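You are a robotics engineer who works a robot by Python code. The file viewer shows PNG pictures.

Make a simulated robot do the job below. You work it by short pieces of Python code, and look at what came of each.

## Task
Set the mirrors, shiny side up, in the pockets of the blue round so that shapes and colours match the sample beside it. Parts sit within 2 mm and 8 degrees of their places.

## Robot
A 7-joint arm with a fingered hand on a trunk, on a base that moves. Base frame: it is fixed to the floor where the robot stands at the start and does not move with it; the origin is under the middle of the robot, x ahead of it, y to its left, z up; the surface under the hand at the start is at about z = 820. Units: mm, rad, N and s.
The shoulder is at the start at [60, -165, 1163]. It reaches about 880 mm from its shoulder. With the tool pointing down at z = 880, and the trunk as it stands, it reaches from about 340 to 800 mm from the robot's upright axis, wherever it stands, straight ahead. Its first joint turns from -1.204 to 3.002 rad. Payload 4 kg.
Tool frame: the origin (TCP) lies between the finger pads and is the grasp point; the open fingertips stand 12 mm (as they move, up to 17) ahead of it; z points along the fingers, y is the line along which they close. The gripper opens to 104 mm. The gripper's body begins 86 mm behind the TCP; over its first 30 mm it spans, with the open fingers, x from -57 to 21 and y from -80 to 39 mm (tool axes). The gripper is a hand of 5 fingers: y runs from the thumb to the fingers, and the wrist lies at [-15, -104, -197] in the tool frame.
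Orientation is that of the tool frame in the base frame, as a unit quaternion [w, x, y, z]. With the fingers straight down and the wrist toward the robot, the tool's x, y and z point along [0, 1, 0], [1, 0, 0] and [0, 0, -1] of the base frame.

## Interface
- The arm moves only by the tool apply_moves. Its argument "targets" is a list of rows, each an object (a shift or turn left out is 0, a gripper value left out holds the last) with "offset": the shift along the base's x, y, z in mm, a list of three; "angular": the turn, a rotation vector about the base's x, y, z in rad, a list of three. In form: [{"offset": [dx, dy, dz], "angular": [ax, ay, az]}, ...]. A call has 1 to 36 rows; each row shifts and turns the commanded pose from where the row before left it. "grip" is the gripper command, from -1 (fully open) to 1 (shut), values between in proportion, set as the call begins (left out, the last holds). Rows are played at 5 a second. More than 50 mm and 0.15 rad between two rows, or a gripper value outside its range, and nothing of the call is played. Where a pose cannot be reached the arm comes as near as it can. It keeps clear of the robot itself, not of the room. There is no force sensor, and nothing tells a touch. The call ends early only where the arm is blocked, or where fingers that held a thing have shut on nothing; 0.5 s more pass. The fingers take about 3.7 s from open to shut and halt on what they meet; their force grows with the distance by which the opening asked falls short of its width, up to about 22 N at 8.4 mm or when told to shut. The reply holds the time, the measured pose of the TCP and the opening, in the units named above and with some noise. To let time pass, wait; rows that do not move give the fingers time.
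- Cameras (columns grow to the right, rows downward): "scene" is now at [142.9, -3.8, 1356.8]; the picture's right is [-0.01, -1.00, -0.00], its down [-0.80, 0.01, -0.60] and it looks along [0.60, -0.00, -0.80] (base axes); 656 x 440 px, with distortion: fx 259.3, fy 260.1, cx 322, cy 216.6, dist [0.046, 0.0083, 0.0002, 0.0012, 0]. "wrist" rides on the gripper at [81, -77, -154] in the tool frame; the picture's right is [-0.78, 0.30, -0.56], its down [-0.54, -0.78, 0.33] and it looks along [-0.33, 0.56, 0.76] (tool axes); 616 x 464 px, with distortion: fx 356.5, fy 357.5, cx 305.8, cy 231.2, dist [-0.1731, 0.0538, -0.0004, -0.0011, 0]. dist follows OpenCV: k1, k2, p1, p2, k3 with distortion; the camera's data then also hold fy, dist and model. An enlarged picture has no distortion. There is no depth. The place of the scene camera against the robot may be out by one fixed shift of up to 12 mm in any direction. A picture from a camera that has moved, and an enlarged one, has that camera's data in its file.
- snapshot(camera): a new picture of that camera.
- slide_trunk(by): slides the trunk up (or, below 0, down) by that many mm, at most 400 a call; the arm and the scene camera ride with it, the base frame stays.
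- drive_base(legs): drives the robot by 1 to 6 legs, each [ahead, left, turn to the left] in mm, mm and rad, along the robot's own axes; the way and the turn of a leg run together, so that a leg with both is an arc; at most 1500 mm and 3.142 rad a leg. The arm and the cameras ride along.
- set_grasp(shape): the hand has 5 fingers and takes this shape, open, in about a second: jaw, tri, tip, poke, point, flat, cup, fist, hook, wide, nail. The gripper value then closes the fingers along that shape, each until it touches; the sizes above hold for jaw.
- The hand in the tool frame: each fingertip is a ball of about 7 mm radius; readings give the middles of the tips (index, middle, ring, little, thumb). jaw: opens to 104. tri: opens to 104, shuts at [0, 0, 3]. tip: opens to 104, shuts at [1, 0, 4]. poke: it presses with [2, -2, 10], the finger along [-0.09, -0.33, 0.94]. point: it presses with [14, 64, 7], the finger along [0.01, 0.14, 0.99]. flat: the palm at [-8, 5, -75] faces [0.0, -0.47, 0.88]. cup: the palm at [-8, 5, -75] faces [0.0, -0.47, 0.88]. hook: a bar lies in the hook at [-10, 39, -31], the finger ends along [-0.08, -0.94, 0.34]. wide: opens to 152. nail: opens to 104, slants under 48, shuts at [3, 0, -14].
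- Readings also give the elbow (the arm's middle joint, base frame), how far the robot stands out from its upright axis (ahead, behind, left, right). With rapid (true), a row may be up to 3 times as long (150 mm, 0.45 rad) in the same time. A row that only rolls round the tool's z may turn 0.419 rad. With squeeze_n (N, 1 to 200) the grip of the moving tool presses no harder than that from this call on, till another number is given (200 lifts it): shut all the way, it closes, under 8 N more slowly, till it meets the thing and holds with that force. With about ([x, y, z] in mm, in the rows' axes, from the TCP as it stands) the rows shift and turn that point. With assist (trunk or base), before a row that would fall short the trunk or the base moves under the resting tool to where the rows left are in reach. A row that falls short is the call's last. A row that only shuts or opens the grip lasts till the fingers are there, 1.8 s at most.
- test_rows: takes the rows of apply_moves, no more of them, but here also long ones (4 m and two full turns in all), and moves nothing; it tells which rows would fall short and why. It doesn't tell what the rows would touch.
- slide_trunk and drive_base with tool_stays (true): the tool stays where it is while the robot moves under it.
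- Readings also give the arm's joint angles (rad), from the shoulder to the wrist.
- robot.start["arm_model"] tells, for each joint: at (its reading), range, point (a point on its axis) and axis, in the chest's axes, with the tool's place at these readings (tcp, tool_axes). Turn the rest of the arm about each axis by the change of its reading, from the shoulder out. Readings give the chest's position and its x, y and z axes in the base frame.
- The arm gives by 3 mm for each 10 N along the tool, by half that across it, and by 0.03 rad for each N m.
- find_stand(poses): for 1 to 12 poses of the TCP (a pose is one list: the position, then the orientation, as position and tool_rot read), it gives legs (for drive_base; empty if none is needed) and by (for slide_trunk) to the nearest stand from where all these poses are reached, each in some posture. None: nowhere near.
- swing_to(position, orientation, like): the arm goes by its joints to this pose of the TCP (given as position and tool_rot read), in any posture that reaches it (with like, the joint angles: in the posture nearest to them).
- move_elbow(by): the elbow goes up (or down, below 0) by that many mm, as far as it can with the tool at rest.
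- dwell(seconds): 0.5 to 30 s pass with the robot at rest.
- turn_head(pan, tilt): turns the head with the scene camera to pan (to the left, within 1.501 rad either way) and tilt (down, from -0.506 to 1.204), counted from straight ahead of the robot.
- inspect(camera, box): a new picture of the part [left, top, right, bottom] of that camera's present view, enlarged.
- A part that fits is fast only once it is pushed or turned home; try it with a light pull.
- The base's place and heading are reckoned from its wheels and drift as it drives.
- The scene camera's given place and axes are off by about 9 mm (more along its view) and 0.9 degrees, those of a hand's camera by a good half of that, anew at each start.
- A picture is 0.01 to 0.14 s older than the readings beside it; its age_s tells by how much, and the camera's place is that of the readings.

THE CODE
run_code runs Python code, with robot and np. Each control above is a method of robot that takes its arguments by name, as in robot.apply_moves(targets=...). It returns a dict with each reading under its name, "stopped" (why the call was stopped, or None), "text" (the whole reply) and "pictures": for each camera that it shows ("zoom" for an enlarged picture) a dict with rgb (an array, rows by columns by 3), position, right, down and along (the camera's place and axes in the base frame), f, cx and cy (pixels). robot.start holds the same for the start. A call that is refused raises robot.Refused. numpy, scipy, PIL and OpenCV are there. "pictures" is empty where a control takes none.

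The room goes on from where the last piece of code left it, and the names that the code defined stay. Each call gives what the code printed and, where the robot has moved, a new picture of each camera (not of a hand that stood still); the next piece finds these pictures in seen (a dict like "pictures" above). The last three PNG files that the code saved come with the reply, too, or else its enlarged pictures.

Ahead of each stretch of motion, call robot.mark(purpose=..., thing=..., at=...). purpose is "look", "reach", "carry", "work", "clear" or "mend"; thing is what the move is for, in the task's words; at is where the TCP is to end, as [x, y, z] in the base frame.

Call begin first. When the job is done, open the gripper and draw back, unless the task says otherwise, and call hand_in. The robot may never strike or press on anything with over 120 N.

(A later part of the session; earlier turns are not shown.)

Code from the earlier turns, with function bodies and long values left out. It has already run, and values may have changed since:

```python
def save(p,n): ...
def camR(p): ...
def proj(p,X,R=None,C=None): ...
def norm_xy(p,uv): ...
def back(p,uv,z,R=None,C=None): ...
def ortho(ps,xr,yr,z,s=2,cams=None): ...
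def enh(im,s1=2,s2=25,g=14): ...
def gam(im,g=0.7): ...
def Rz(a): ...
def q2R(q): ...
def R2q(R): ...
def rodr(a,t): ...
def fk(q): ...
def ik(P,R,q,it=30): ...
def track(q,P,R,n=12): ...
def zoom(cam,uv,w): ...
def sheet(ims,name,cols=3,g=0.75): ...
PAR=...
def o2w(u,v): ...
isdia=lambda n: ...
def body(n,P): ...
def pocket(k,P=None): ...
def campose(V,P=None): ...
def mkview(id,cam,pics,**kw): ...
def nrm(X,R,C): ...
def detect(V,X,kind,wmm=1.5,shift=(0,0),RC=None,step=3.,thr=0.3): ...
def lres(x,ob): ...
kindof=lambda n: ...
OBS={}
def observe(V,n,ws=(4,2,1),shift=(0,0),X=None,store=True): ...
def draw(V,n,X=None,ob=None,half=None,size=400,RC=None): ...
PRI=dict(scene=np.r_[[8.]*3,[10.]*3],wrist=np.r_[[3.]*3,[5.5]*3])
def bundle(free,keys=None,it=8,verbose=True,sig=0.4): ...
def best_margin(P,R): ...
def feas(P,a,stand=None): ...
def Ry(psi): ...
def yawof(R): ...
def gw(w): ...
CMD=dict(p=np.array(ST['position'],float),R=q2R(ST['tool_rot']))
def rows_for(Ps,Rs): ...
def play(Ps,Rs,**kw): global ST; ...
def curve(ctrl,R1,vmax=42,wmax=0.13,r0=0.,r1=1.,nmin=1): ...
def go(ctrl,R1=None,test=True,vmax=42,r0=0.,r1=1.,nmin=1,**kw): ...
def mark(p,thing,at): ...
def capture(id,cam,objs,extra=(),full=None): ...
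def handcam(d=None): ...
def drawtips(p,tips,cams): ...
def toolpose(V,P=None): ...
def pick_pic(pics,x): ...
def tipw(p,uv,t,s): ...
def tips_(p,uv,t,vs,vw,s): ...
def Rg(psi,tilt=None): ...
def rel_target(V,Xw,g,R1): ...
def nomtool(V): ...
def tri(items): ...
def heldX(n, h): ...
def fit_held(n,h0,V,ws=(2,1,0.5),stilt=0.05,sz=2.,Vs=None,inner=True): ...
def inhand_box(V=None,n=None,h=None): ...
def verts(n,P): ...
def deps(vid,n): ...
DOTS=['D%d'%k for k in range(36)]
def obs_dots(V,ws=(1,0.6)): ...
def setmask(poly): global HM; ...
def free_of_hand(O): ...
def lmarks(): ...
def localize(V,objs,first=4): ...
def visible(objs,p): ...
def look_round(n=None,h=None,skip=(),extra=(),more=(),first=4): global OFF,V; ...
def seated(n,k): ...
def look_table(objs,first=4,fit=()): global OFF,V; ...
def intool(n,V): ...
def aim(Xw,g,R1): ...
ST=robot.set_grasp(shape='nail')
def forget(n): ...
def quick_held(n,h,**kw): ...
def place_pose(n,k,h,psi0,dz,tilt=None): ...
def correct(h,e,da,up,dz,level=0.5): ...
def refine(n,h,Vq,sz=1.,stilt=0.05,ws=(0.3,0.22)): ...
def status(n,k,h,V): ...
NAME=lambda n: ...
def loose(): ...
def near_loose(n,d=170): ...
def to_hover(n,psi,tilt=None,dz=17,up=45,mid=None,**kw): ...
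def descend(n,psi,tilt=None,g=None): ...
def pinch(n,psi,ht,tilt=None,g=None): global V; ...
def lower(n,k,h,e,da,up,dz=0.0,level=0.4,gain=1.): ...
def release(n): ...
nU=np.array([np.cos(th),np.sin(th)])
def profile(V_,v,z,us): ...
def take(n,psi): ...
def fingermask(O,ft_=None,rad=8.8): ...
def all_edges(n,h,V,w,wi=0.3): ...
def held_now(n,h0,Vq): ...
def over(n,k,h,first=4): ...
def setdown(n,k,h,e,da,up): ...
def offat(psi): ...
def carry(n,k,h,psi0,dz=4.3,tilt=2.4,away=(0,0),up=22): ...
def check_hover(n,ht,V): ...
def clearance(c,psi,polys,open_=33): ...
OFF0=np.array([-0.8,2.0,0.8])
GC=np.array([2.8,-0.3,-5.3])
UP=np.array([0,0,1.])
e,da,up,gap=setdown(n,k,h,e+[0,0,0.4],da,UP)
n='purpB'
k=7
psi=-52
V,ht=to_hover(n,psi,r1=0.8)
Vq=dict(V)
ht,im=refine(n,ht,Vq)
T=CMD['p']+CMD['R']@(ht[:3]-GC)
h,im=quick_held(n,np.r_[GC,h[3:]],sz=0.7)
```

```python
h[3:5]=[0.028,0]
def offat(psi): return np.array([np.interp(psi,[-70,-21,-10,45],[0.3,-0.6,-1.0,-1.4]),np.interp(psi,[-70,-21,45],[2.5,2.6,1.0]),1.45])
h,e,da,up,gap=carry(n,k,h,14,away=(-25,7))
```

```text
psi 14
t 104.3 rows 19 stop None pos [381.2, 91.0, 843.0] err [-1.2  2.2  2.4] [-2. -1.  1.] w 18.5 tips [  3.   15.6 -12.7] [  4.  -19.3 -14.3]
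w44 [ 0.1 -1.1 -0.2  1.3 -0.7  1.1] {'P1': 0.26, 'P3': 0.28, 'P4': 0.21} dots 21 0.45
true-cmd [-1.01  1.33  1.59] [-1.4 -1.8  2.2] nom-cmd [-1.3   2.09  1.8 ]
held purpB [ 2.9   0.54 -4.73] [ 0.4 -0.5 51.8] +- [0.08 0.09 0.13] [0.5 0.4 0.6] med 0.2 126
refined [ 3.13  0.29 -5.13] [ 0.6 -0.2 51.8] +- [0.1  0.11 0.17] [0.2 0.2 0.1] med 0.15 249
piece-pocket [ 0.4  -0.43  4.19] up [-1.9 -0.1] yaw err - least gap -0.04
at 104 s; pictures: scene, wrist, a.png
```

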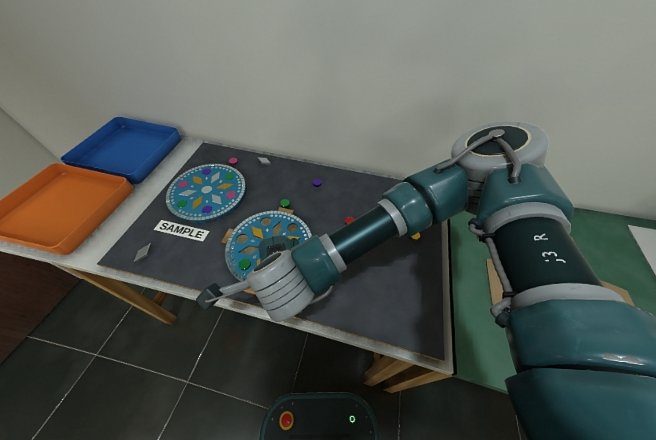

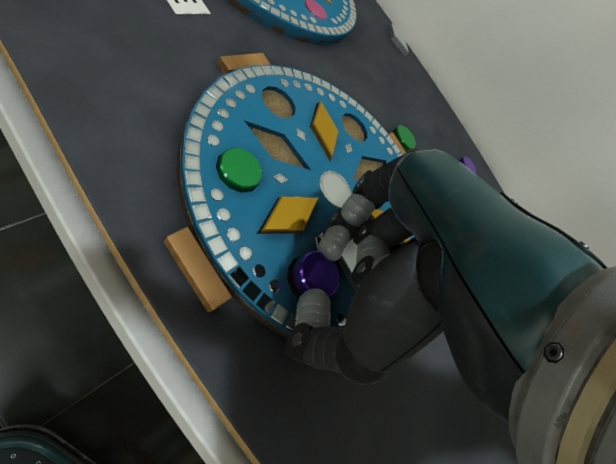

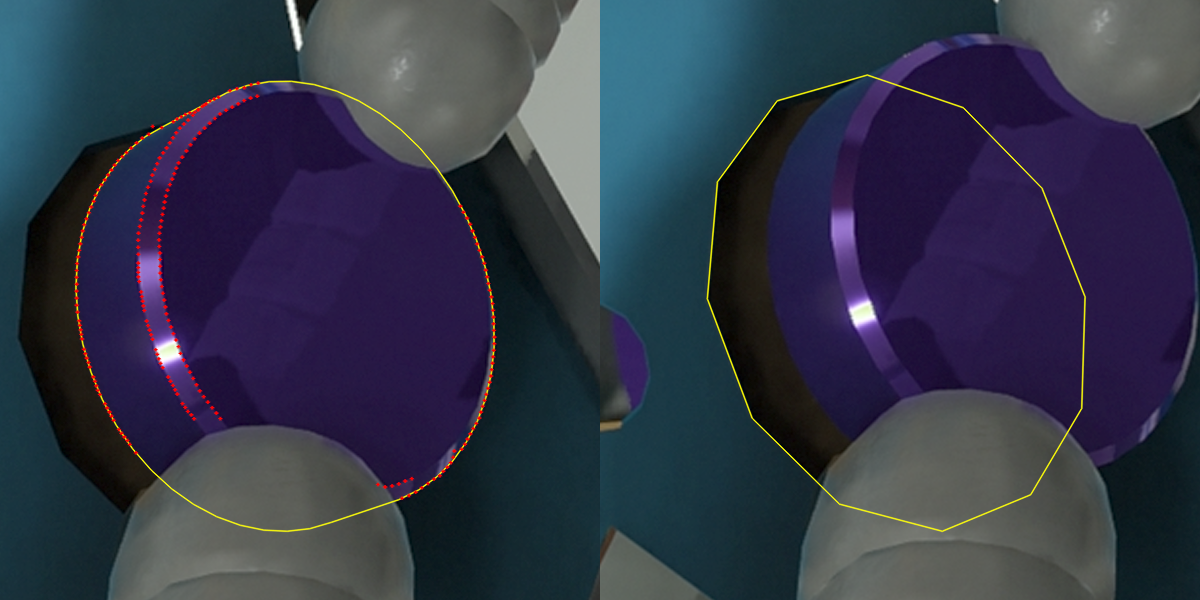

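```python
e,da,up,gap=setdown(n,k,h,e*[0.65,0.65,1],da,UP)
```

```text
t 105.2 rows 4 stop None pos [380.5, 91.6, 838.9] err [-1.7  2.5  2.1] [-2. -1.  1.] w 18.5 tips [  3.   15.6 -12.7] [  4.  -19.3 -14.3]
w45 [-0.1 -1.9 -0.5  1.7 -0.6  1. ] {'P1': 0.31, 'P3': 0.3, 'P4': 0.22} dots 22 0.47
true-cmd [-1.17  1.52  1.4 ] [-0.7 -2.2  2.1] nom-cmd [-1.18  3.05  1.91]
refined [ 3.15  0.32 -5.22] [ 0.9 -0.2 51.8] +- [0.1  0.12 0.18] [0.2 0.2 0.1] med 0.16 250
piece-pocket [-0.03  0.03  0.21] up [-1.9 -0.2] yaw err - least gap 0.49
t 106.7 rows 1 stop None pos [380.8, 91.5, 838.8] err [-1.4  2.4  2. ] [-2. -1.  1.] w 33.9 tips [  1.7  22.4 -13.3] [  2.1 -26.4 -15.1]
at 107 s; pictures: scene, wrist, a.png, b.png
```

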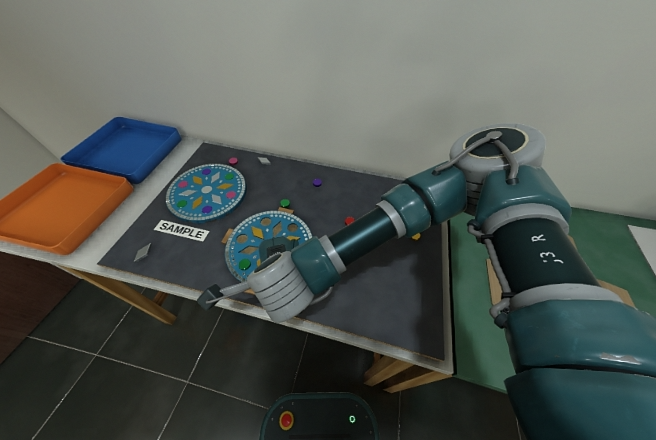

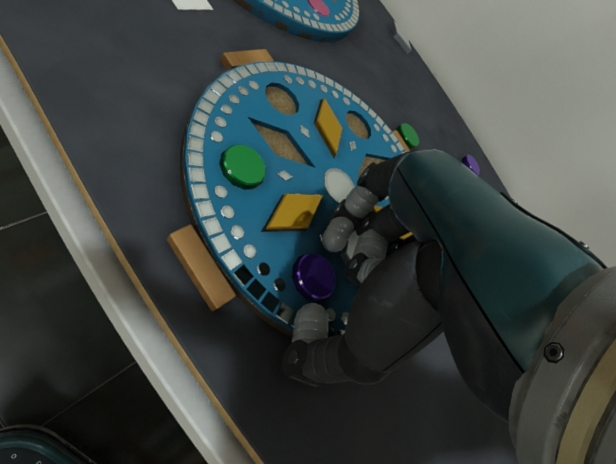

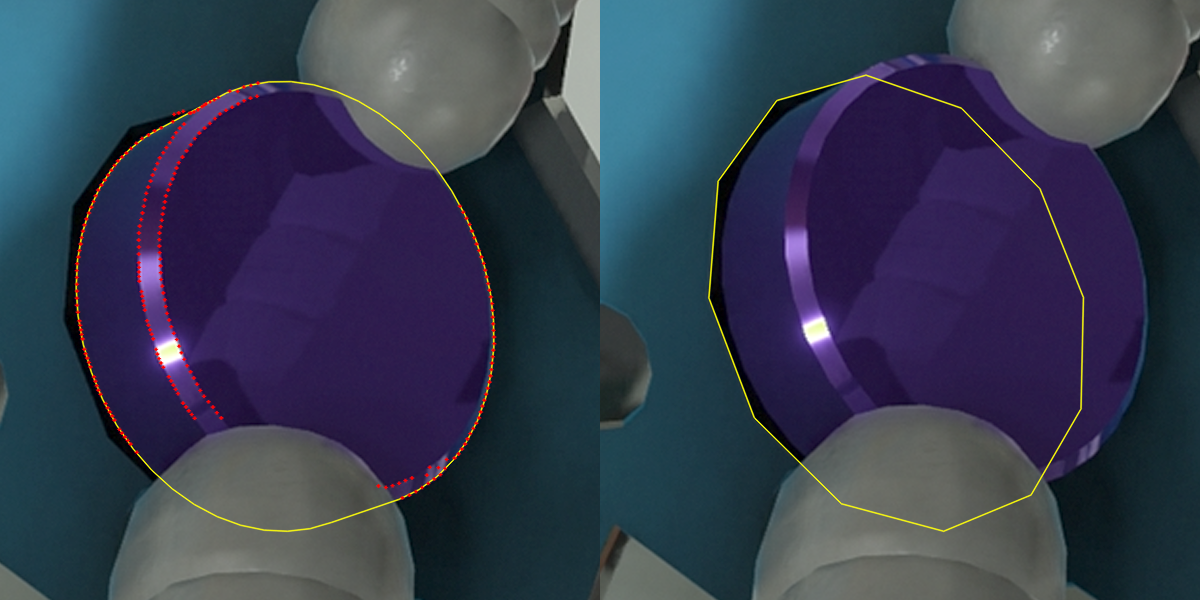

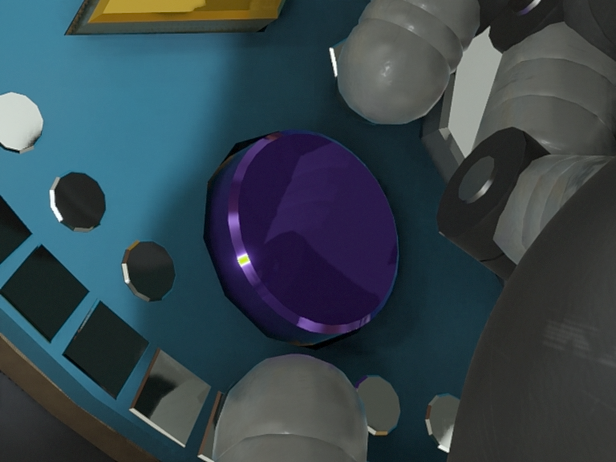

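```python
seated('purpB',7)
t=np.linspace(0,2*np.pi,90,endpoint=False); circ=np.c_[np.cos(t),np.sin(t)]
obst=[np.array([(562.5,99.3),(552.3,61),(541.3,63.5),(551.5,102)])+[0.7,0.2],PAR['round'][:2]+101*circ,np.array([620,296.])+101*circ]
A=[-105,-95,-90,-85,-80,-75,-70,-60,30,35,40,45,50,55,60,65,70]; print(A)
for m in('greenB','pinkA'): print(m,[int(round(min(clearance(PAR[m][:2],a,obst,35)))) for a in A])
def seq_test(seq,stand=(3.4,-0.2,0,0)):
    x,y,hd,dz=stand; Ps=[];Rs=[]
    for P,a in seq:
        P=Rz(-hd)@(np.array(P,float)-[x,y,dz])+[3.4,-0.2,0]; R=Rz(-hd)@Rg(a,2)
        Ps+=[P+[0,0,35],P,P+[0,0,35]]; Rs+=[R]*3
    return robot.test_rows(targets=rows_for(Ps,Rs))['text'].split('\n')[0]
at=lambda m:np.r_[PAR[m][:2],827]; pk=lambda k:np.r_[pocket(k)[0][:2],837]
for a in(-75,-80,-85,-90): print(a,seq_test([(at('greenB'),a),(pk(11),-50)]))
for st in[(70,110,0,0),(85,110,0.0,0),(85,110,0.15,0),(90,140,0.15,0),(90,100,0.3,0)]:
    print(st,seq_test([(at('silvC'),44),(pk(0),50),(at('silvA'),-6),(pk(4),39),(at('pinkA'),42),(pk(3),70),(at('purpA'),0),(pk(1),10)],st))
    print('   ',seq_test([(at('silvA'),-56),(pk(4),-10)],st))
```

```text
[-105, -95, -90, -85, -80, -75, -70, -60, 30, 35, 40, 45, 50, 55, 60, 65, 70]
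greenB [11, 11, 10, 8, 6, 5, 1, -6, -14, -12, -9, -7, -4, -1, 2, 4, 7]
pinkA [18, 10, 6, 3, -1, -5, -8, -15, 1, 5, 8, 11, 14, 16, 19, 21, 23]
-75 every row is in reach
-80 every row is in reach
-85 every row is in reach
-90 every row is in reach
(70, 110, 0, 0) every row is in reach
    every row is in reach
(85, 110, 0.0, 0) every row is in reach
    every row is in reach
(85, 110, 0.15, 0) every row is in reach
    every row is in reach
(90, 140, 0.15, 0) would fall short: row 10, 12 (row 10: joint 4 at its end (1 is at the shoulder); short by 20.0 mm and 0.052 rad; another posture of the arm reaches the last pose; with assist the robot looks for a place from which the rows are in reach)
    every row is in reach
(90, 100, 0.3, 0) would fall short: row 10, 11, 12 (row 10: joint 4 at its end (1 is at the shoulder); short by 28.0 mm and 0.07 rad; another posture of the arm reaches the last pose; with assist the robot looks for a place from which the rows are in reach)
    every row is in reach
at 107 s; pictures: scene, wrist
```

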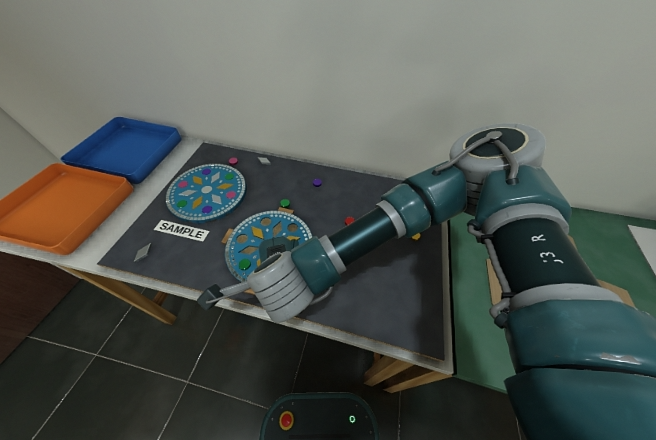

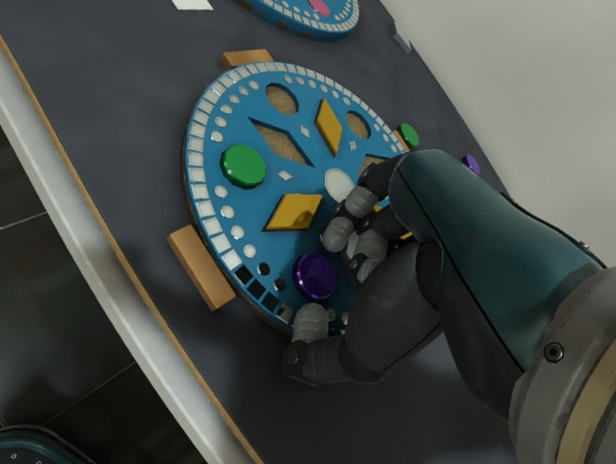

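```python
def quality(n,h,V):
    ob=all_edges(n,h,V,0.25,0.3); r=np.abs(lres(nrm(heldX(n,h),*handcam()),ob))*V['pics'][0]['f']; return (r<0.8).sum()
def check_hover(n,ht,V):
    hh,im=refine(n,ht,V,sz=2); sheet([im],'b.png'); q=quality(n,hh,V); print('quality',q)
    assert q>180 and np.abs(hh[:3]-ht[:3]).max()<1.0 and np.abs(ht[:3]-GC-[0,0,17]).max()<6
n='greenB'; k=11; psi=-79
V,ht=to_hover(n,psi,r1=0.9); check_hover(n,ht,V)
h=take(n,psi)
h[3:5]=[0.028,0]
h,e,da,up,gap=carry(n,k,h,-56,up=14)
```

```text
t 111.0 rows 16 stop None pos [575.3, 85.5, 845.5] err [-0.4  2.5  1.4] [-0.  3.  0.] w 35.1 tips [  2.5  25.7 -13.5] [  0.9 -24.9 -14.6]
w46 [-0.   1.2  0.8  2.1  0.4 -0.7] {'greenB': 1.41, 'purpA': 0.77, 'P0': 0.3, 'P1': 0.16} dots 3 0.55
true-cmd [0.34 2.61 2.07] [3.2 2.2 1. ] nom-cmd [0.51 0.99 1.44]
in tool [ 1.58 -0.38 12.97] [ 1.4  0.1 78.9]
refined [ 1.4  -0.3  12.58] [ 1.6 -0.  78.9] +- [0.12 0.13 0.23] [0.2 0.2 0.1] med 0.25 323
quality 287
t 112.1 rows 4 stop None pos [573.0, 84.9, 828.2] err [-1.6  2.5  2.1] [3. 5. 1.] w 35.3 tips [  2.5  25.7 -13.5] [  0.9 -24.9 -14.6]
w47 [ 1.4  0.8  0.5  4.2 -0.2 -1.7] {'greenB': 1.36, 'purpA': 0.48, 'P0': 0.19, 'P1': 0.17} dots 1 0.5
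true-cmd [0.16 4.19 2.17] [7.4 7.  0.7] nom-cmd [-1.07  2.66  2.12]
in tool [ 2.66  1.26 -4.87] [ 1.3  0.2 79. ]
refined [ 2.64  1.28 -5.47] [ 1.6  0.1 79. ] +- [0.1  0.1  0.16] [0.2 0.2 0.1] med 0.2 421
t 113.4 rows 4 stop None pos [572.9, 82.9, 828.6] err [-1.9  2.1  2.9] [3. 5. 1.] w 19.2 tips [  2.7  15.9 -13.9] [  1.7 -19.7 -15.7]
held greenB [ 3.63 -0.87 -6.26] [-0.1 -1.4 79. ] +- [0.16 0.17 0.27] [0.6 0.5 0.6] med 0.33 134
psi -56
t 116.0 rows 10 stop None pos [494.4, 57.2, 841.5] err [-0.3  1.7  1.7] [ 1.  3. -2.] w 17.6 tips [  2.9  15.  -13.3] [  1.7 -19.7 -15.7]
w48 [ 1.4  1.5  0.6  0.3 -1.3  3.1] {'P0': 0.13, 'P1': 0.2} dots 16 0.74
true-cmd [0.77 2.28 1.37] [ 4.2  3.3 -0.5] nom-cmd [-1.19  0.75  0.82]
held greenB [ 3.67 -0.47 -5.45] [ 1.4 -0.  79. ] +- [0.08 0.09 0.13] [0.4 0.3 0.6] med 0.18 132
refined [ 3.55 -0.33 -5.25] [ 1.1 -0.3 79. ] +- [0.1  0.12 0.18] [0.2 0.2 0.1] med 0.17 259
piece-pocket [ 1.01 -0.79  3.23] up [-0.3  1. ] yaw err - least gap -0.74
at 116 s; pictures: scene, wrist, c.png, b.png, a.png
```

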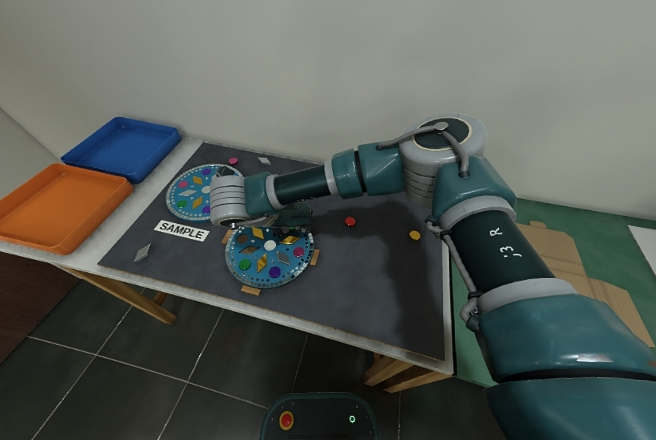

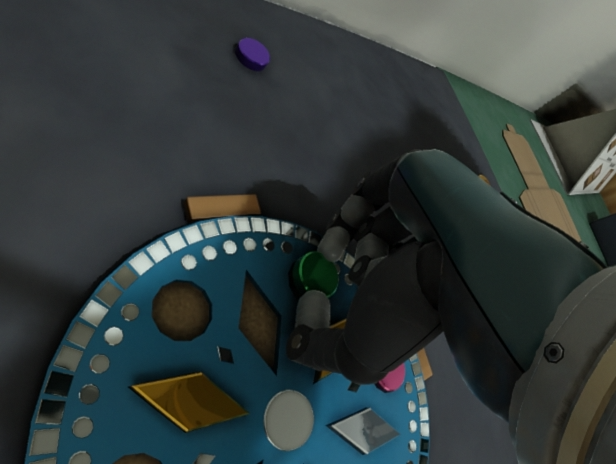

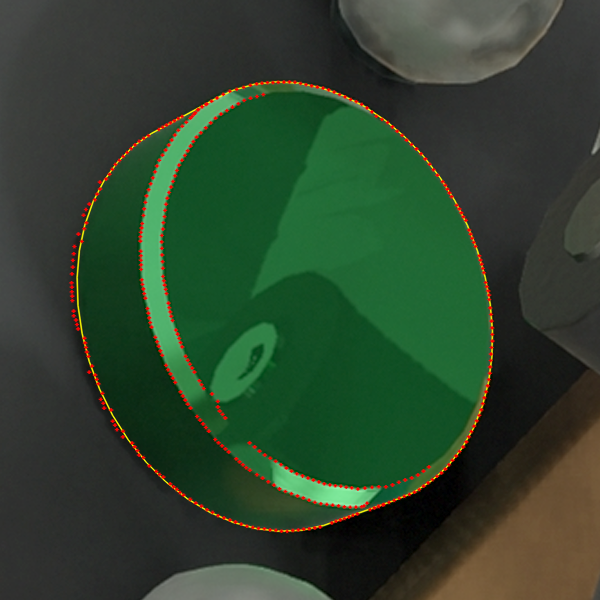

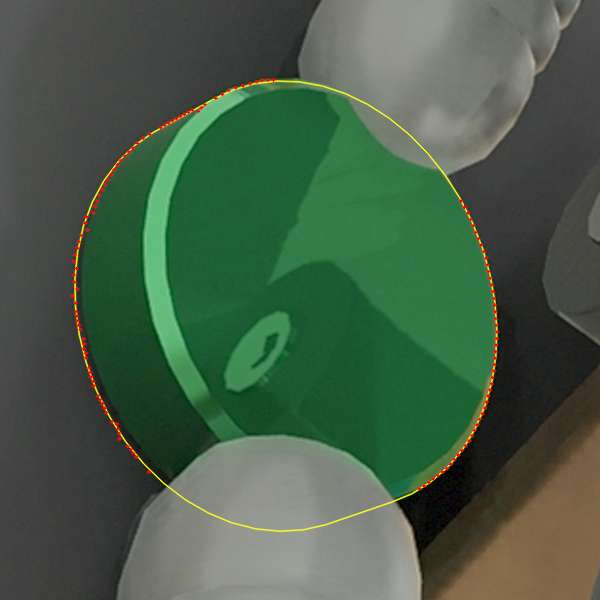

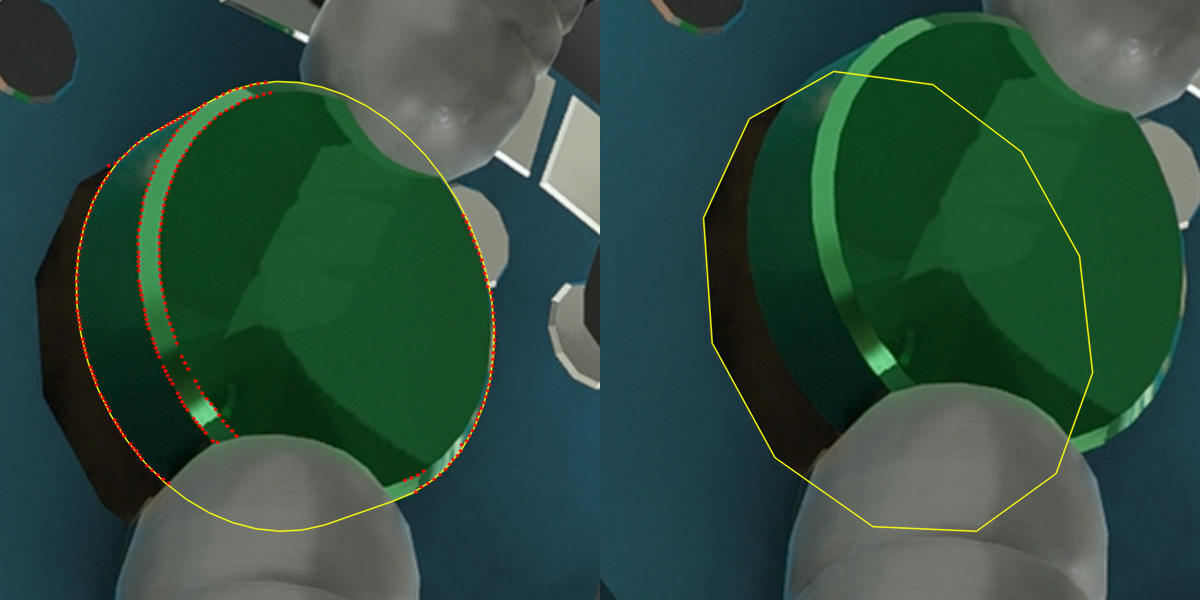

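```python
e,da,up,gap=setdown(n,k,h,e*[0.9,0.9,1],da,UP)
```

```text
t 117.0 rows 4 stop None pos [493.4, 57.6, 837.6] err [-0.4  1.4  0.6] [ 1.  3. -2.] w 17.9 tips [  2.9  15.  -13.3] [  1.7 -19.7 -15.7]
w49 [ 1.6  0.1 -0.3  2.4 -0.5  0.6] {'P0': 0.09, 'P1': 0.22} dots 16 0.645
true-cmd [0.24 1.65 1.4 ] [ 4.4  3.1 -0.6] nom-cmd [-1.56  1.2   2.04]
refined [ 3.6  -0.32 -5.35] [ 0.9 -0.3 79. ] +- [0.1  0.11 0.17] [0.2 0.2 0.1] med 0.14 264
piece-pocket [-0.43 -0.71  0.43] up [-0.3  1. ] yaw err - least gap -0.30
t 117.4 rows 2 stop None pos [493.4, 57.8, 837.5] err [-0.7  1.   0.8] [ 3.  5. -3.] w 17.9 tips [  2.9  15.  -13.3] [  1.7 -19.7 -15.7]
w50 [ 1.5 -0.  -0.4  2.2 -0.8  0.6] {'P0': 0.1, 'P1': 0.17} dots 16 0.71
true-cmd [-0.17  1.17  1.48] [ 4.3  3.1 -0.8] nom-cmd [-1.88  0.85  2.17]
refined [ 3.61 -0.26 -5.4 ] [ 1.2 -0.3 79. ] +- [0.1  0.11 0.18] [0.2 0.2 0.1] med 0.14 259
piece-pocket [-0.49 -0.62  0.29] up [-0.3  1. ] yaw err - least gap -0.25
at 117 s; pictures: scene, wrist, a.png
```

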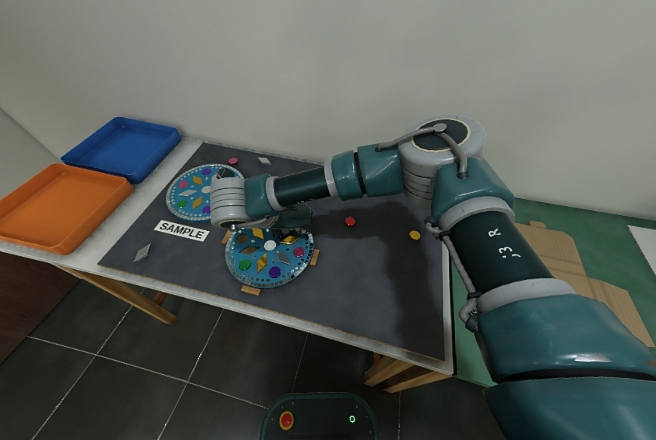

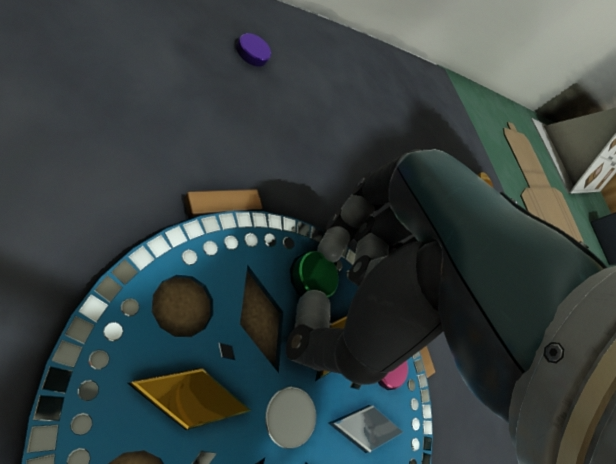

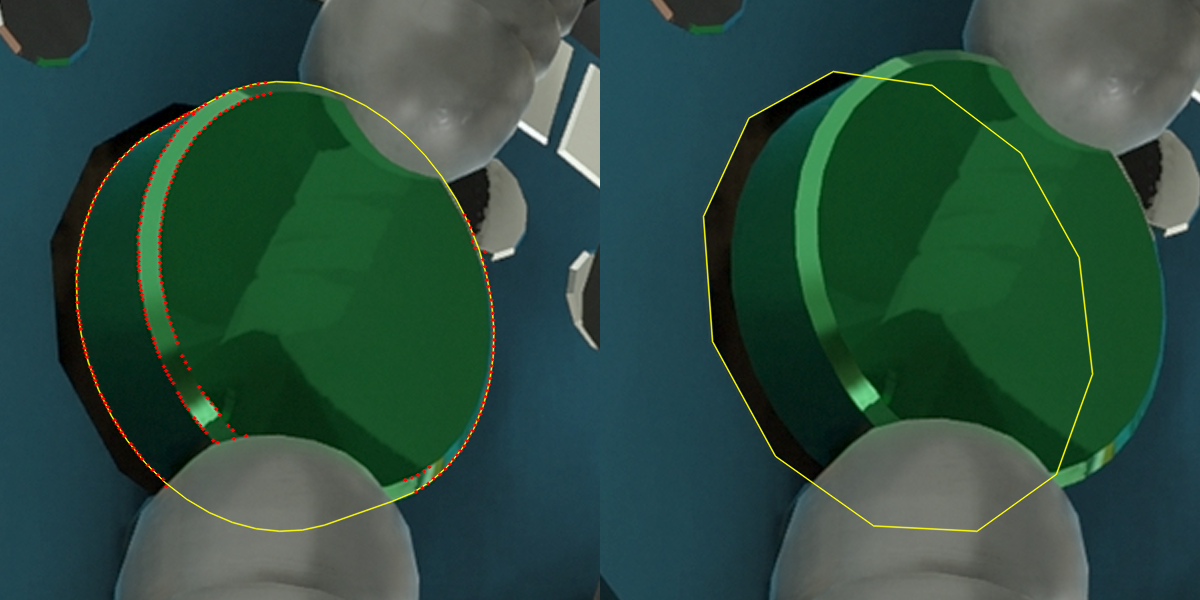

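```python
def lower(n,k,h,e,da,up,dz=0.0,level=0.4,gain=1.):
    T,R1=correct(h,np.r_[e[:2]*gain,e[2]],da,up,dz,level); p=CMD['p']
    mark('carry',NAME(n),T)
    if p[2]-T[2]>1.5: Ps=[np.r_[T[:2],T[2]+0.55*(p[2]-T[2])],T+[0,0,0.6],T,T]
    else: Ps=[T,T,T]
    play(Ps,[R1]*len(Ps))
    V=look_round(skip=['P%d'%k],first=2); V['pics'].append(zoom('wrist',(315,275),125))
    Vq=dict(V); Vq['pics']=V['pics'][-1:]
    h2,im=refine(n,h,Vq,ws=(0.2,0.15))
    sheet([im,draw(Vq,'P%d'%k,size=600)],'a.png')
    return status(n,k,h,V)
e,da,up,gap=lower(n,k,h,e,0,UP,dz=0.25,level=0,gain=0.6)
if gap>0.0: release(n)
```

```text
t 118.1 rows 3 stop None pos [492.1, 58.9, 838.5] err [-2.3  1.7  1.8] [ 3.  5. -3.] w 17.9 tips [  3.6  16.3 -12.8] [  1.7 -19.7 -15.7]
w51 [ 0.9 -0.4  0.1  0.4  1.8  1.6] {'P0': 0.14, 'P1': 0.16} dots 17 0.62
true-cmd [-0.52  2.17  1.45] [ 4.5  3.5 -0.5] nom-cmd [-1.32  2.5   1.33]
refined [ 3.7  -0.36 -5.58] [ 1.4 -0.2 79. ] +- [0.11 0.13 0.19] [0.2 0.2 0.1] med 0.18 260
piece-pocket [-0.55  0.75  0.21] up [-0.3  1. ] yaw err - least gap -0.39
at 118 s; pictures: scene, wrist, a.png
```

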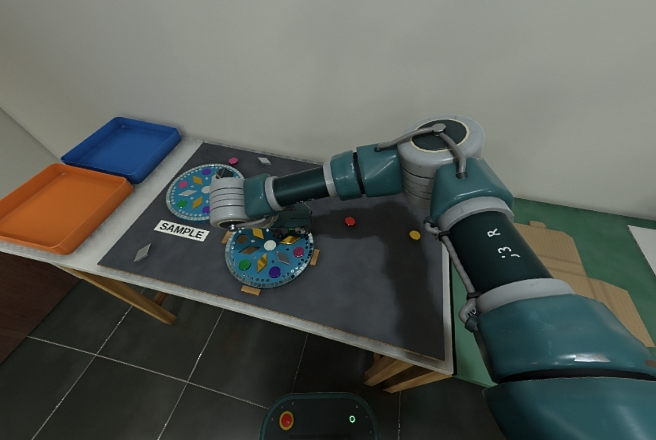

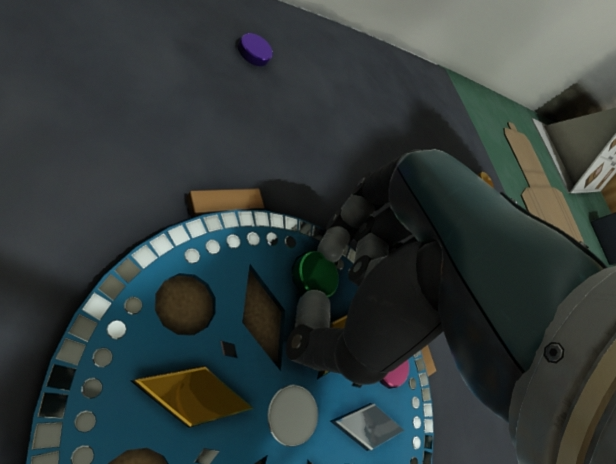

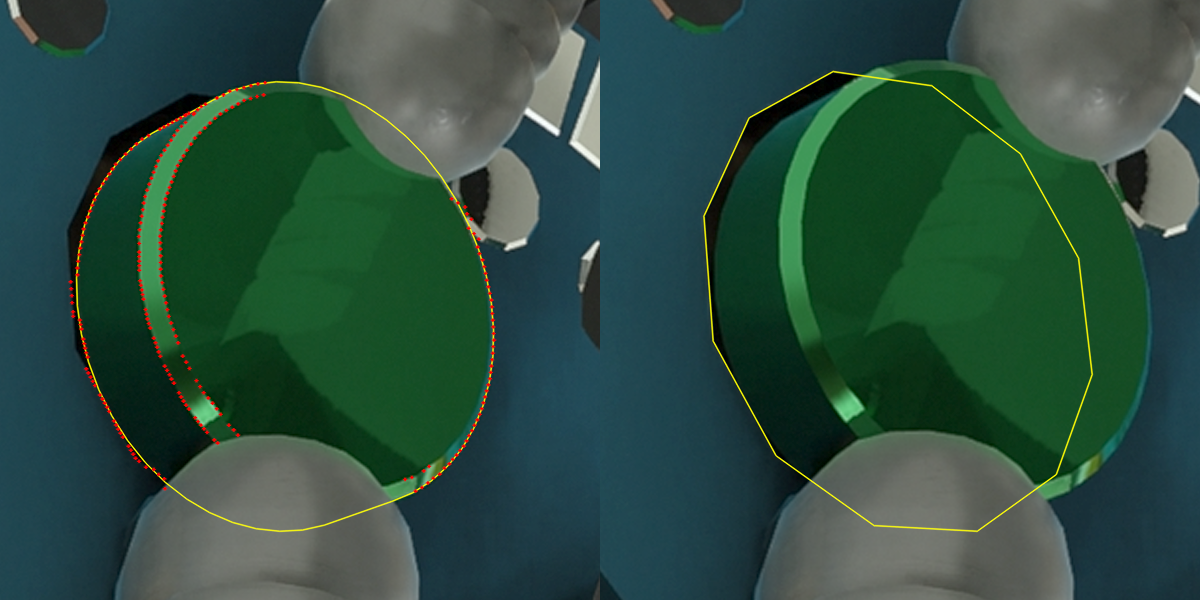

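```python
e,da,up,gap=lower(n,k,h,e*[1,0.8,1],0,UP,dz=0.2,level=0,gain=0.75)
if gap>0.0: release(n)
```

```text
t 118.8 rows 3 stop None pos [493.6, 59.4, 838.9] err [-1.2  2.7  2.2] [ 5.  6. -1.] w 17.9 tips [  2.8  14.8 -12.9] [  1.7 -19.7 -15.7]
w52 [ 1.3  0.3 -0.8 -0.3 -0.8 -0.1] {'P0': 0.16, 'P1': 0.15} dots 16 0.75
true-cmd [-0.27  2.34  1.45] [5.  3.7 0.2] nom-cmd [-1.68  2.07  2.28]
refined [ 3.66 -0.33 -5.55] [ 1.3 -0.2 79. ] +- [0.11 0.13 0.19] [0.2 0.2 0.1] med 0.18 257
piece-pocket [0.11 0.47 0.2 ] up [-0.3  1. ] yaw err - least gap 0.06
t 120.3 rows 1 stop None pos [493.9, 59.1, 838.8] err [-0.9  2.4  2.1] [ 3.  5. -5.] w 34.8 tips [  2.2  22.5 -12.5] [  1.  -26.8 -14.6]
at 120 s; pictures: scene, wrist, a.png, b.png
```

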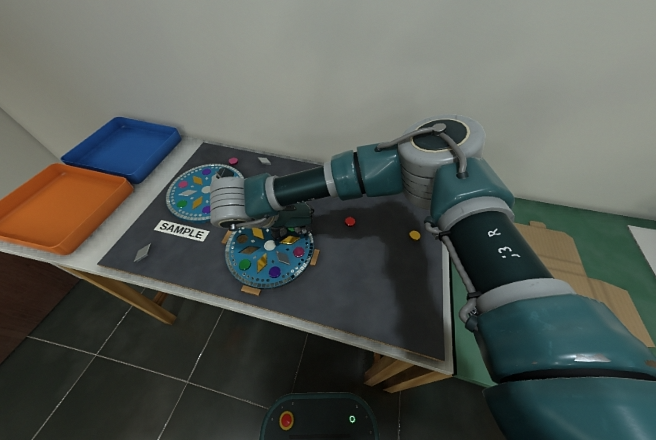

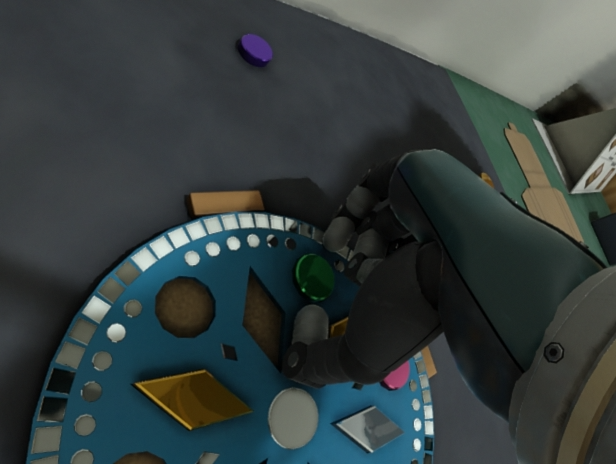

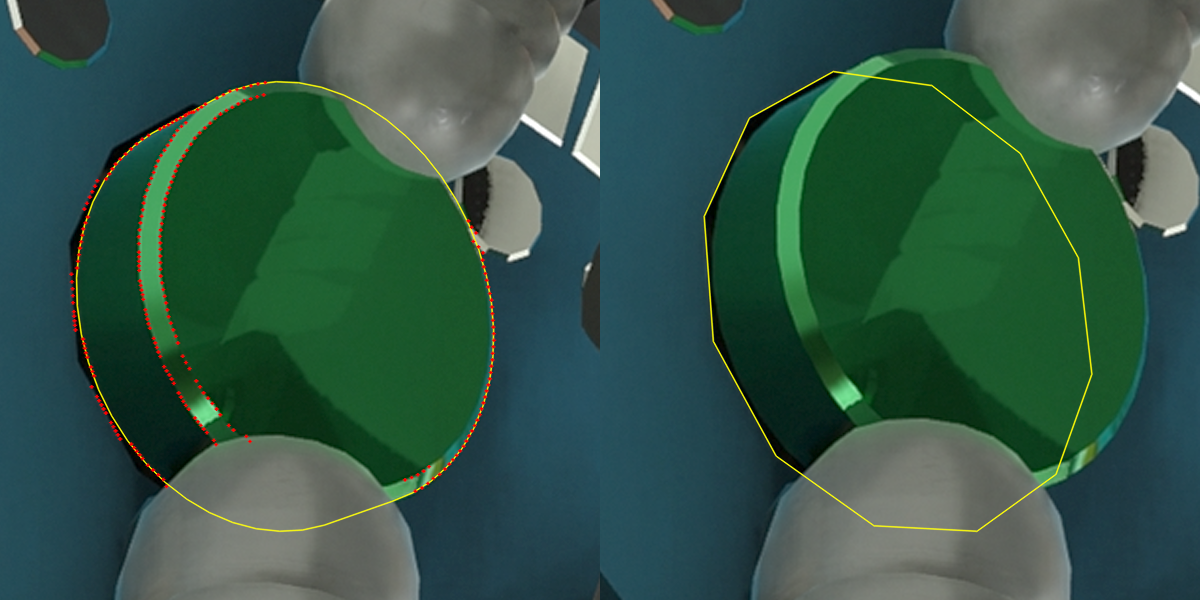

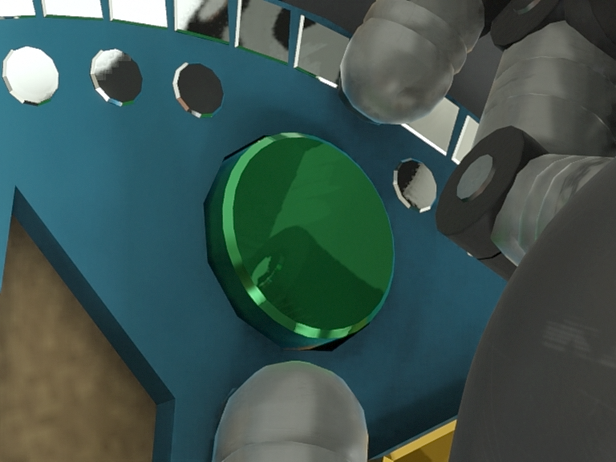

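```python
seated('greenB',11)
n='silvA'; k=4; psi=np.degrees(PAR[n][2])-65.3
mark('reach',NAME(n),at(n))
p=CMD['p']; r=go([p+[0,0,35],p+[10,0,50],p+[60,0,52]],Rg(-22),r0=0.15,grip=gw(31))
b0=np.array(ST['robot x, y, heading'])
ST=robot.drive_base(legs=[[74,110,0]]); print(ST['text'])
b1=np.array(ST['robot x, y, heading']); Q=Rz(b1[2]-b0[2])
CMD['p']=Q@(CMD['p']-[*b0[:2],0])+[*b1[:2],0]; CMD['R']=Q@CMD['R']; print(ST['position']-CMD['p'])
```

```text
t 122.9 rows 8 stop None pos [553.9, 58.6, 889.6] err [-0.9  1.9  0.9] [ 0.  2. -6.] w 31.1 tips [  2.2  22.8 -14.4] [  1.2 -23.6 -14.9]
time_s: 124.7
position: [627.6, 168.1, 888.4]
tool_rot: [0.012, 0.83, 0.558, 0.007]
width: 31.1
shape: nail
fingertips: [[2.2, 22.8, -14.4], [-7.6, -3.9, -47.5], [-24.8, -6.8, -55.0], [-36.9, -8.9, -61.9], [1.2, -23.6, -14.9]]
joint angles: [1.662, 0.192, -1.913, 1.698, -2.161, 1.492, -1.136]
elbow: [470.6, -104.4, 1186.6]
trunk travel left (down, up): [-658.0, 252.0]
robot x, y, heading: [71.5, 110.0, 0.005]
stands out: [616.0, 240.0, 240.0, 276.0]
chest position: [78.6, 107.0, 1163.4]
chest axes: [[1.0, 0.0014, -0.0031], [-0.0014, 1.0, 0.0008], [0.0031, -0.0008, 1.0]]
head pan, tilt: [-0.01, 0.922]
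[ 5.1   -2.691 -0.288]
at 125 s; pictures: scene, wrist
```

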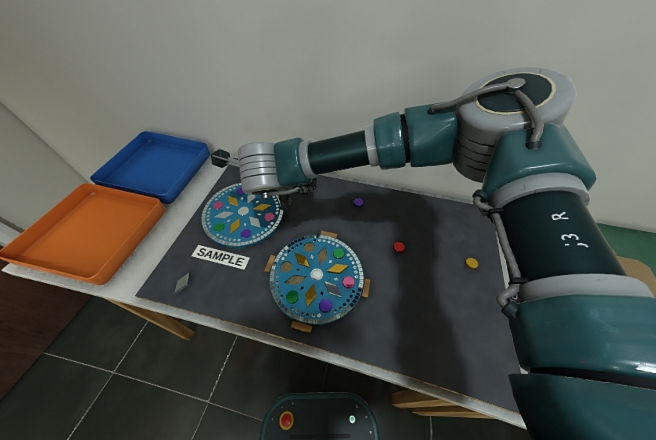

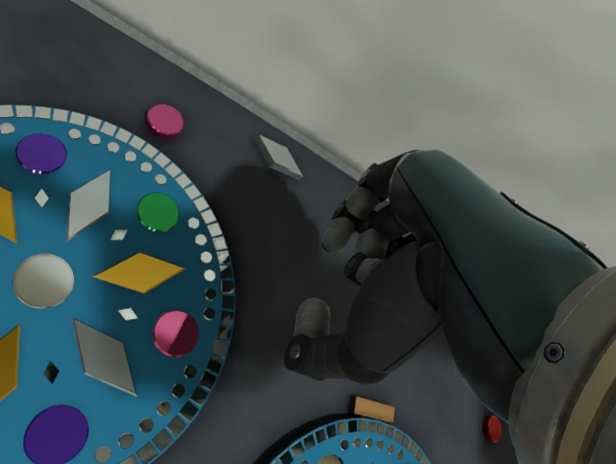

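```python
STAND='st1'; PAR['st1']=np.zeros(3); PRI['st1']=np.array([10,10,20.])
S=capture('s3','scene',lmarks()+['red','yellow','purpA','silvC']+DOTS)
for m in S['vis']:
    if m[0]!='D': print(m,observe(S,m,(6,4,2,1)))
ks=[q for q in OBS if q[0]=='s3']
bundle(['st1','s3'],ks,sig=5,verbose=False); bundle(['st1','s3'],ks)
V=look_table(['silvA','pinkA'],first=4)
Rt_,pt_=toolpose(V); CMD['p']=pt_-offat(-22); CMD['R']=Rz(np.radians(yawof(Rt_)+22))@Rg(-22); print(CMD['p'],yawof(Rt_))
sheet([draw(V,m,size=500) for m in('silvA','pinkA')]+[draw(S,'P4',size=500)],'a.png')
```

```text
P0 (array([-1.142, -3.283]), 92, np.float64(0.09183936948662791))
P1 (array([-1.166, -2.984]), 61, np.float64(0.10768772156212422))
P3 (array([-0.838, -3.266]), 67, np.float64(0.12519404915181662))
P4 (array([-0.947, -3.648]), 106, np.float64(0.1380685146925912))
red (array([-2.191, -3.527]), 54, np.float64(0.515664326113261))
yellow (array([-3.464, -4.467]), 54, np.float64(0.6067142059890507))
purpA (array([-1.87 , -2.806]), 52, np.float64(0.4061965375296653))
silvC (array([ 0.683, -3.951]), 112, np.float64(0.2309536656195837))
st1 [-1.652  0.14  -1.056] +- [0.37 0.43 0.67]
s3 [-0.001  0.     0.116 -0.114 -0.1   -0.002] +- [0.25 0.25 0.16 0.38 0.46 0.6 ]
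worst [(0.12, ('s3', 'P1')), (0.41, ('s3', 'red')), (0.47, ('s3', 'silvC')), (0.47, ('s3', 'yellow')), (0.52, ('s3', 'purpA'))]
w53 [ 1.5 -0.2  0.6  1.4  0.4 -0.2] {'silvA': 0.96, 'pinkA': 0.6} dots 6 0.41000000000000003
true-cmd [ 4.38 -2.34 -0.95] [  0.7   4.7 -11.4] nom-cmd [ 4.49 -1.84 -1.4 ]
[627.464 165.857 886.284] -22.247632242210774
at 125 s; pictures: a.png
```

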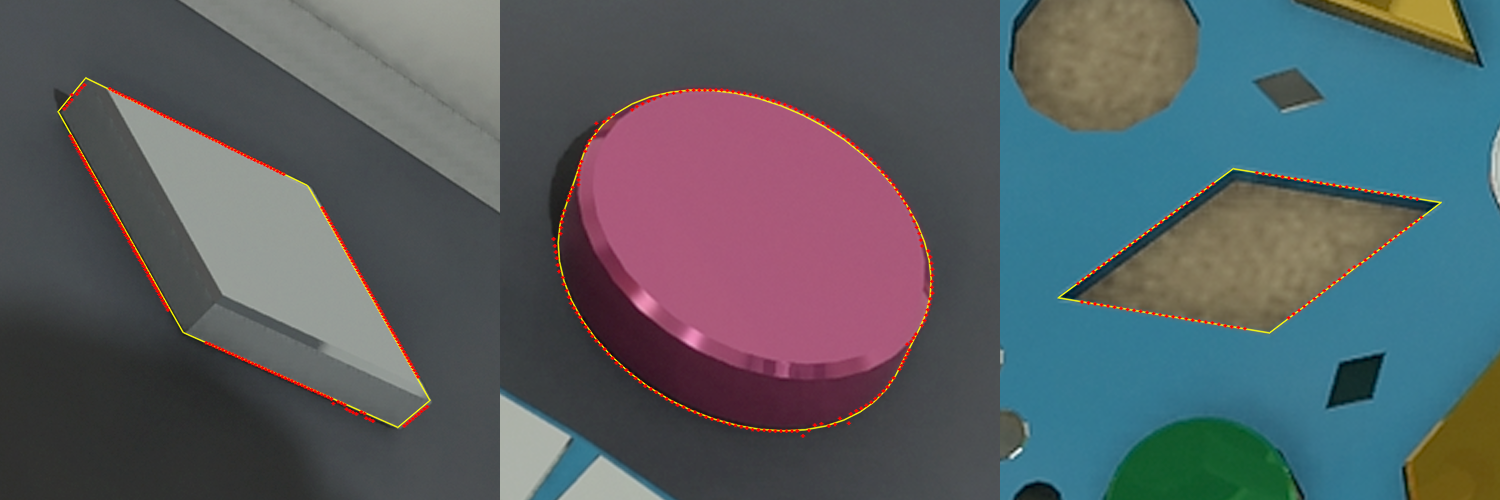

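```python
GC=np.array([2.9,-0.3,-5.6])
R1=Rg(psi); T=np.r_[PAR[n][:2]-3*nU,PAR['zm'][0]+17]-R1@GC-OFF0
mark('reach',NAME(n),T-[0,0,17])
r=go([T+[-15,0,35],T],R1,vmax=30,r1=0.8)
V=look_table([n]+near_loose(n),first=4); ht=intool(n,V); print(ht); check_hover(n,ht,V)
Rt_,pt_=toolpose(V); print('tcp u',pt_[:2]@nU)
sheet([zoom('wrist',(345,200),170)],'a.png',g=0.6)
```

```text
t 127.0 rows 7 stop None pos [742.5, 158.3, 845.3] err [0.6 2.1 1.5] [-3.  1. -4.] w 31.1 tips [  2.2  22.8 -14.4] [  1.2 -23.6 -14.9]
w54 [ 1.1 -0.1 -1.5 -0.8 -0.4  4.1] {'silvA': 0.27, 'pinkA': 0.62} dots 0 0.0
true-cmd [-0.16  2.36  0.99] [-3.8  0.9 -1.1] nom-cmd [-0.22  2.86  2.4 ]
[ 2.037  1.588 11.645  0.027  0.004  1.141]
refined [ 1.83  1.72 11.98] [ 1.7 -0.  65.1] +- [0.1  0.14 0.22] [0.3 0.3 0.3] med 0.1 464
quality 425
tcp u 671.70481742252
at 127 s; pictures: scene, wrist, b.png, a.png
```

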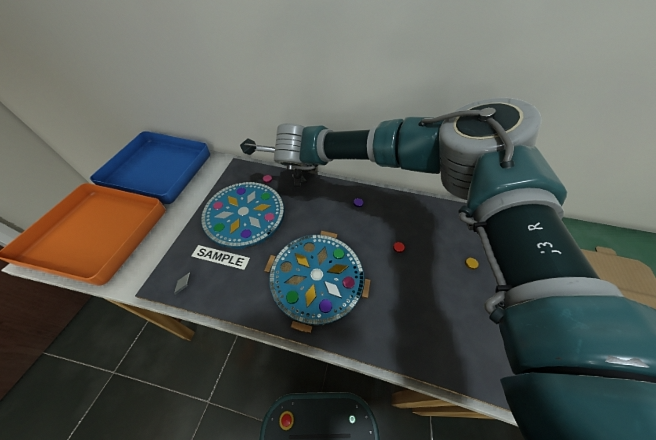

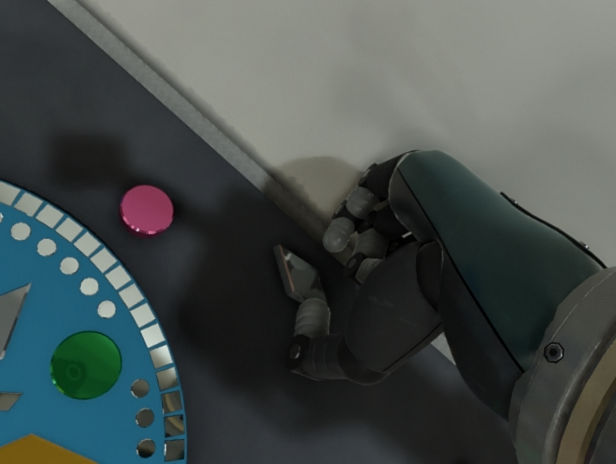

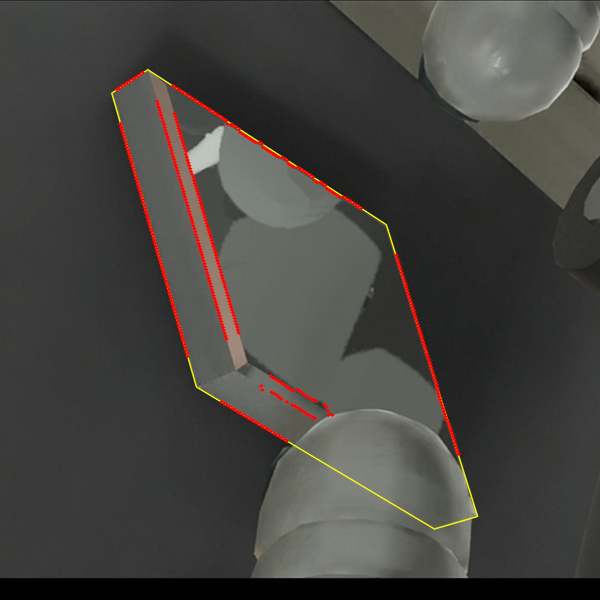

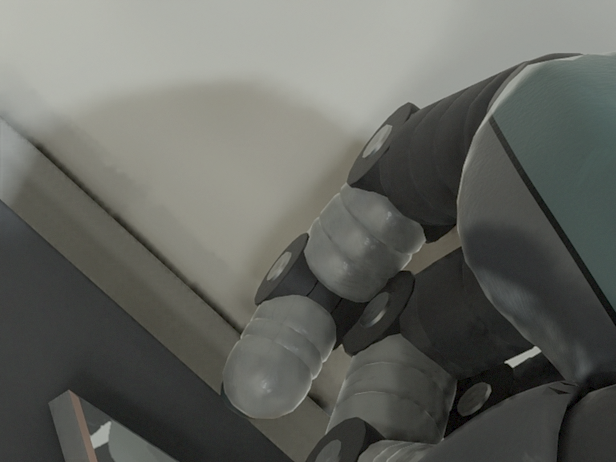

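```python
h=take(n,psi)
h,e,da,up,gap=carry(n,k,h,39,away=(-40,10),tilt=0.3)
```

```text
t 128.3 rows 4 stop None pos [744.6, 157.8, 830.1] err [0.4 2.8 3.2] [ 4.  3. -5.] w 31.1 tips [  2.2  22.8 -14.4] [  1.2 -23.6 -14.9]
w55 [ 1.1  1.  -0.9  0.2  0.   1.3] {'silvA': 0.49, 'pinkA': 0.88} dots 0 0.0
true-cmd [-0.6   2.42  1.73] [ 4.3  5.7 -0.9] nom-cmd [-0.35  1.94  2.69]
in tool [ 2.93  0.1  -4.53] [ 1.3 -0.4 65.3]
refined [ 2.74  0.28 -4.2 ] [ 1.4 -0.3 65.2] +- [0.1  0.11 0.17] [0.2 0.2 0.2] med 0.08 648
t 129.5 rows 4 stop None pos [744.9, 157.7, 828.4] err [0.3 2.7 2.5] [ 4.  3. -5.] w 16.9 tips [  2.5  14.1 -14.6] [  3.1 -18.1 -14.5]
held silvA [ 3.36 -0.57 -5.31] [ 1.3  0.1 67.1] +- [0.23 0.28 0.44] [0.5 0.8 0.6] med 0.05 254
psi 37.305481392079315
t 133.0 rows 16 stop None pos [441.4, 153.7, 843.8] err [1.1 0.6 3.1] [-4.  2. -0.] w 15.3 tips [  3.2  15.3 -13.2] [  2.5 -17.7 -14.8]
w56 [ 1.3 -1.7 -0.6  1.   0.  -0.5] {'P3': 0.09} dots 17 0.72
true-cmd [-0.84  0.23  2.31] [-2.1  4.6 -1.8] nom-cmd [-0.67  2.16  2.94]
held silvA [ 3.38 -0.11 -4.53] [-0.3 -0.7 66.1] +- [0.08 0.09 0.14] [0.5 0.4 0.3] med 0.11 243
refined [ 3.27  0.05 -4.33] [-0.7 -1.4 65.8] +- [0.11 0.11 0.19] [0.3 0.3 0.3] med 0.1 456
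piece-pocket [ 1.09 -0.64  4.19] up [-1.4  0.6] yaw err -1.43 least gap -0.79
at 133 s; pictures: scene, wrist, c.png, b.png, a.png
```

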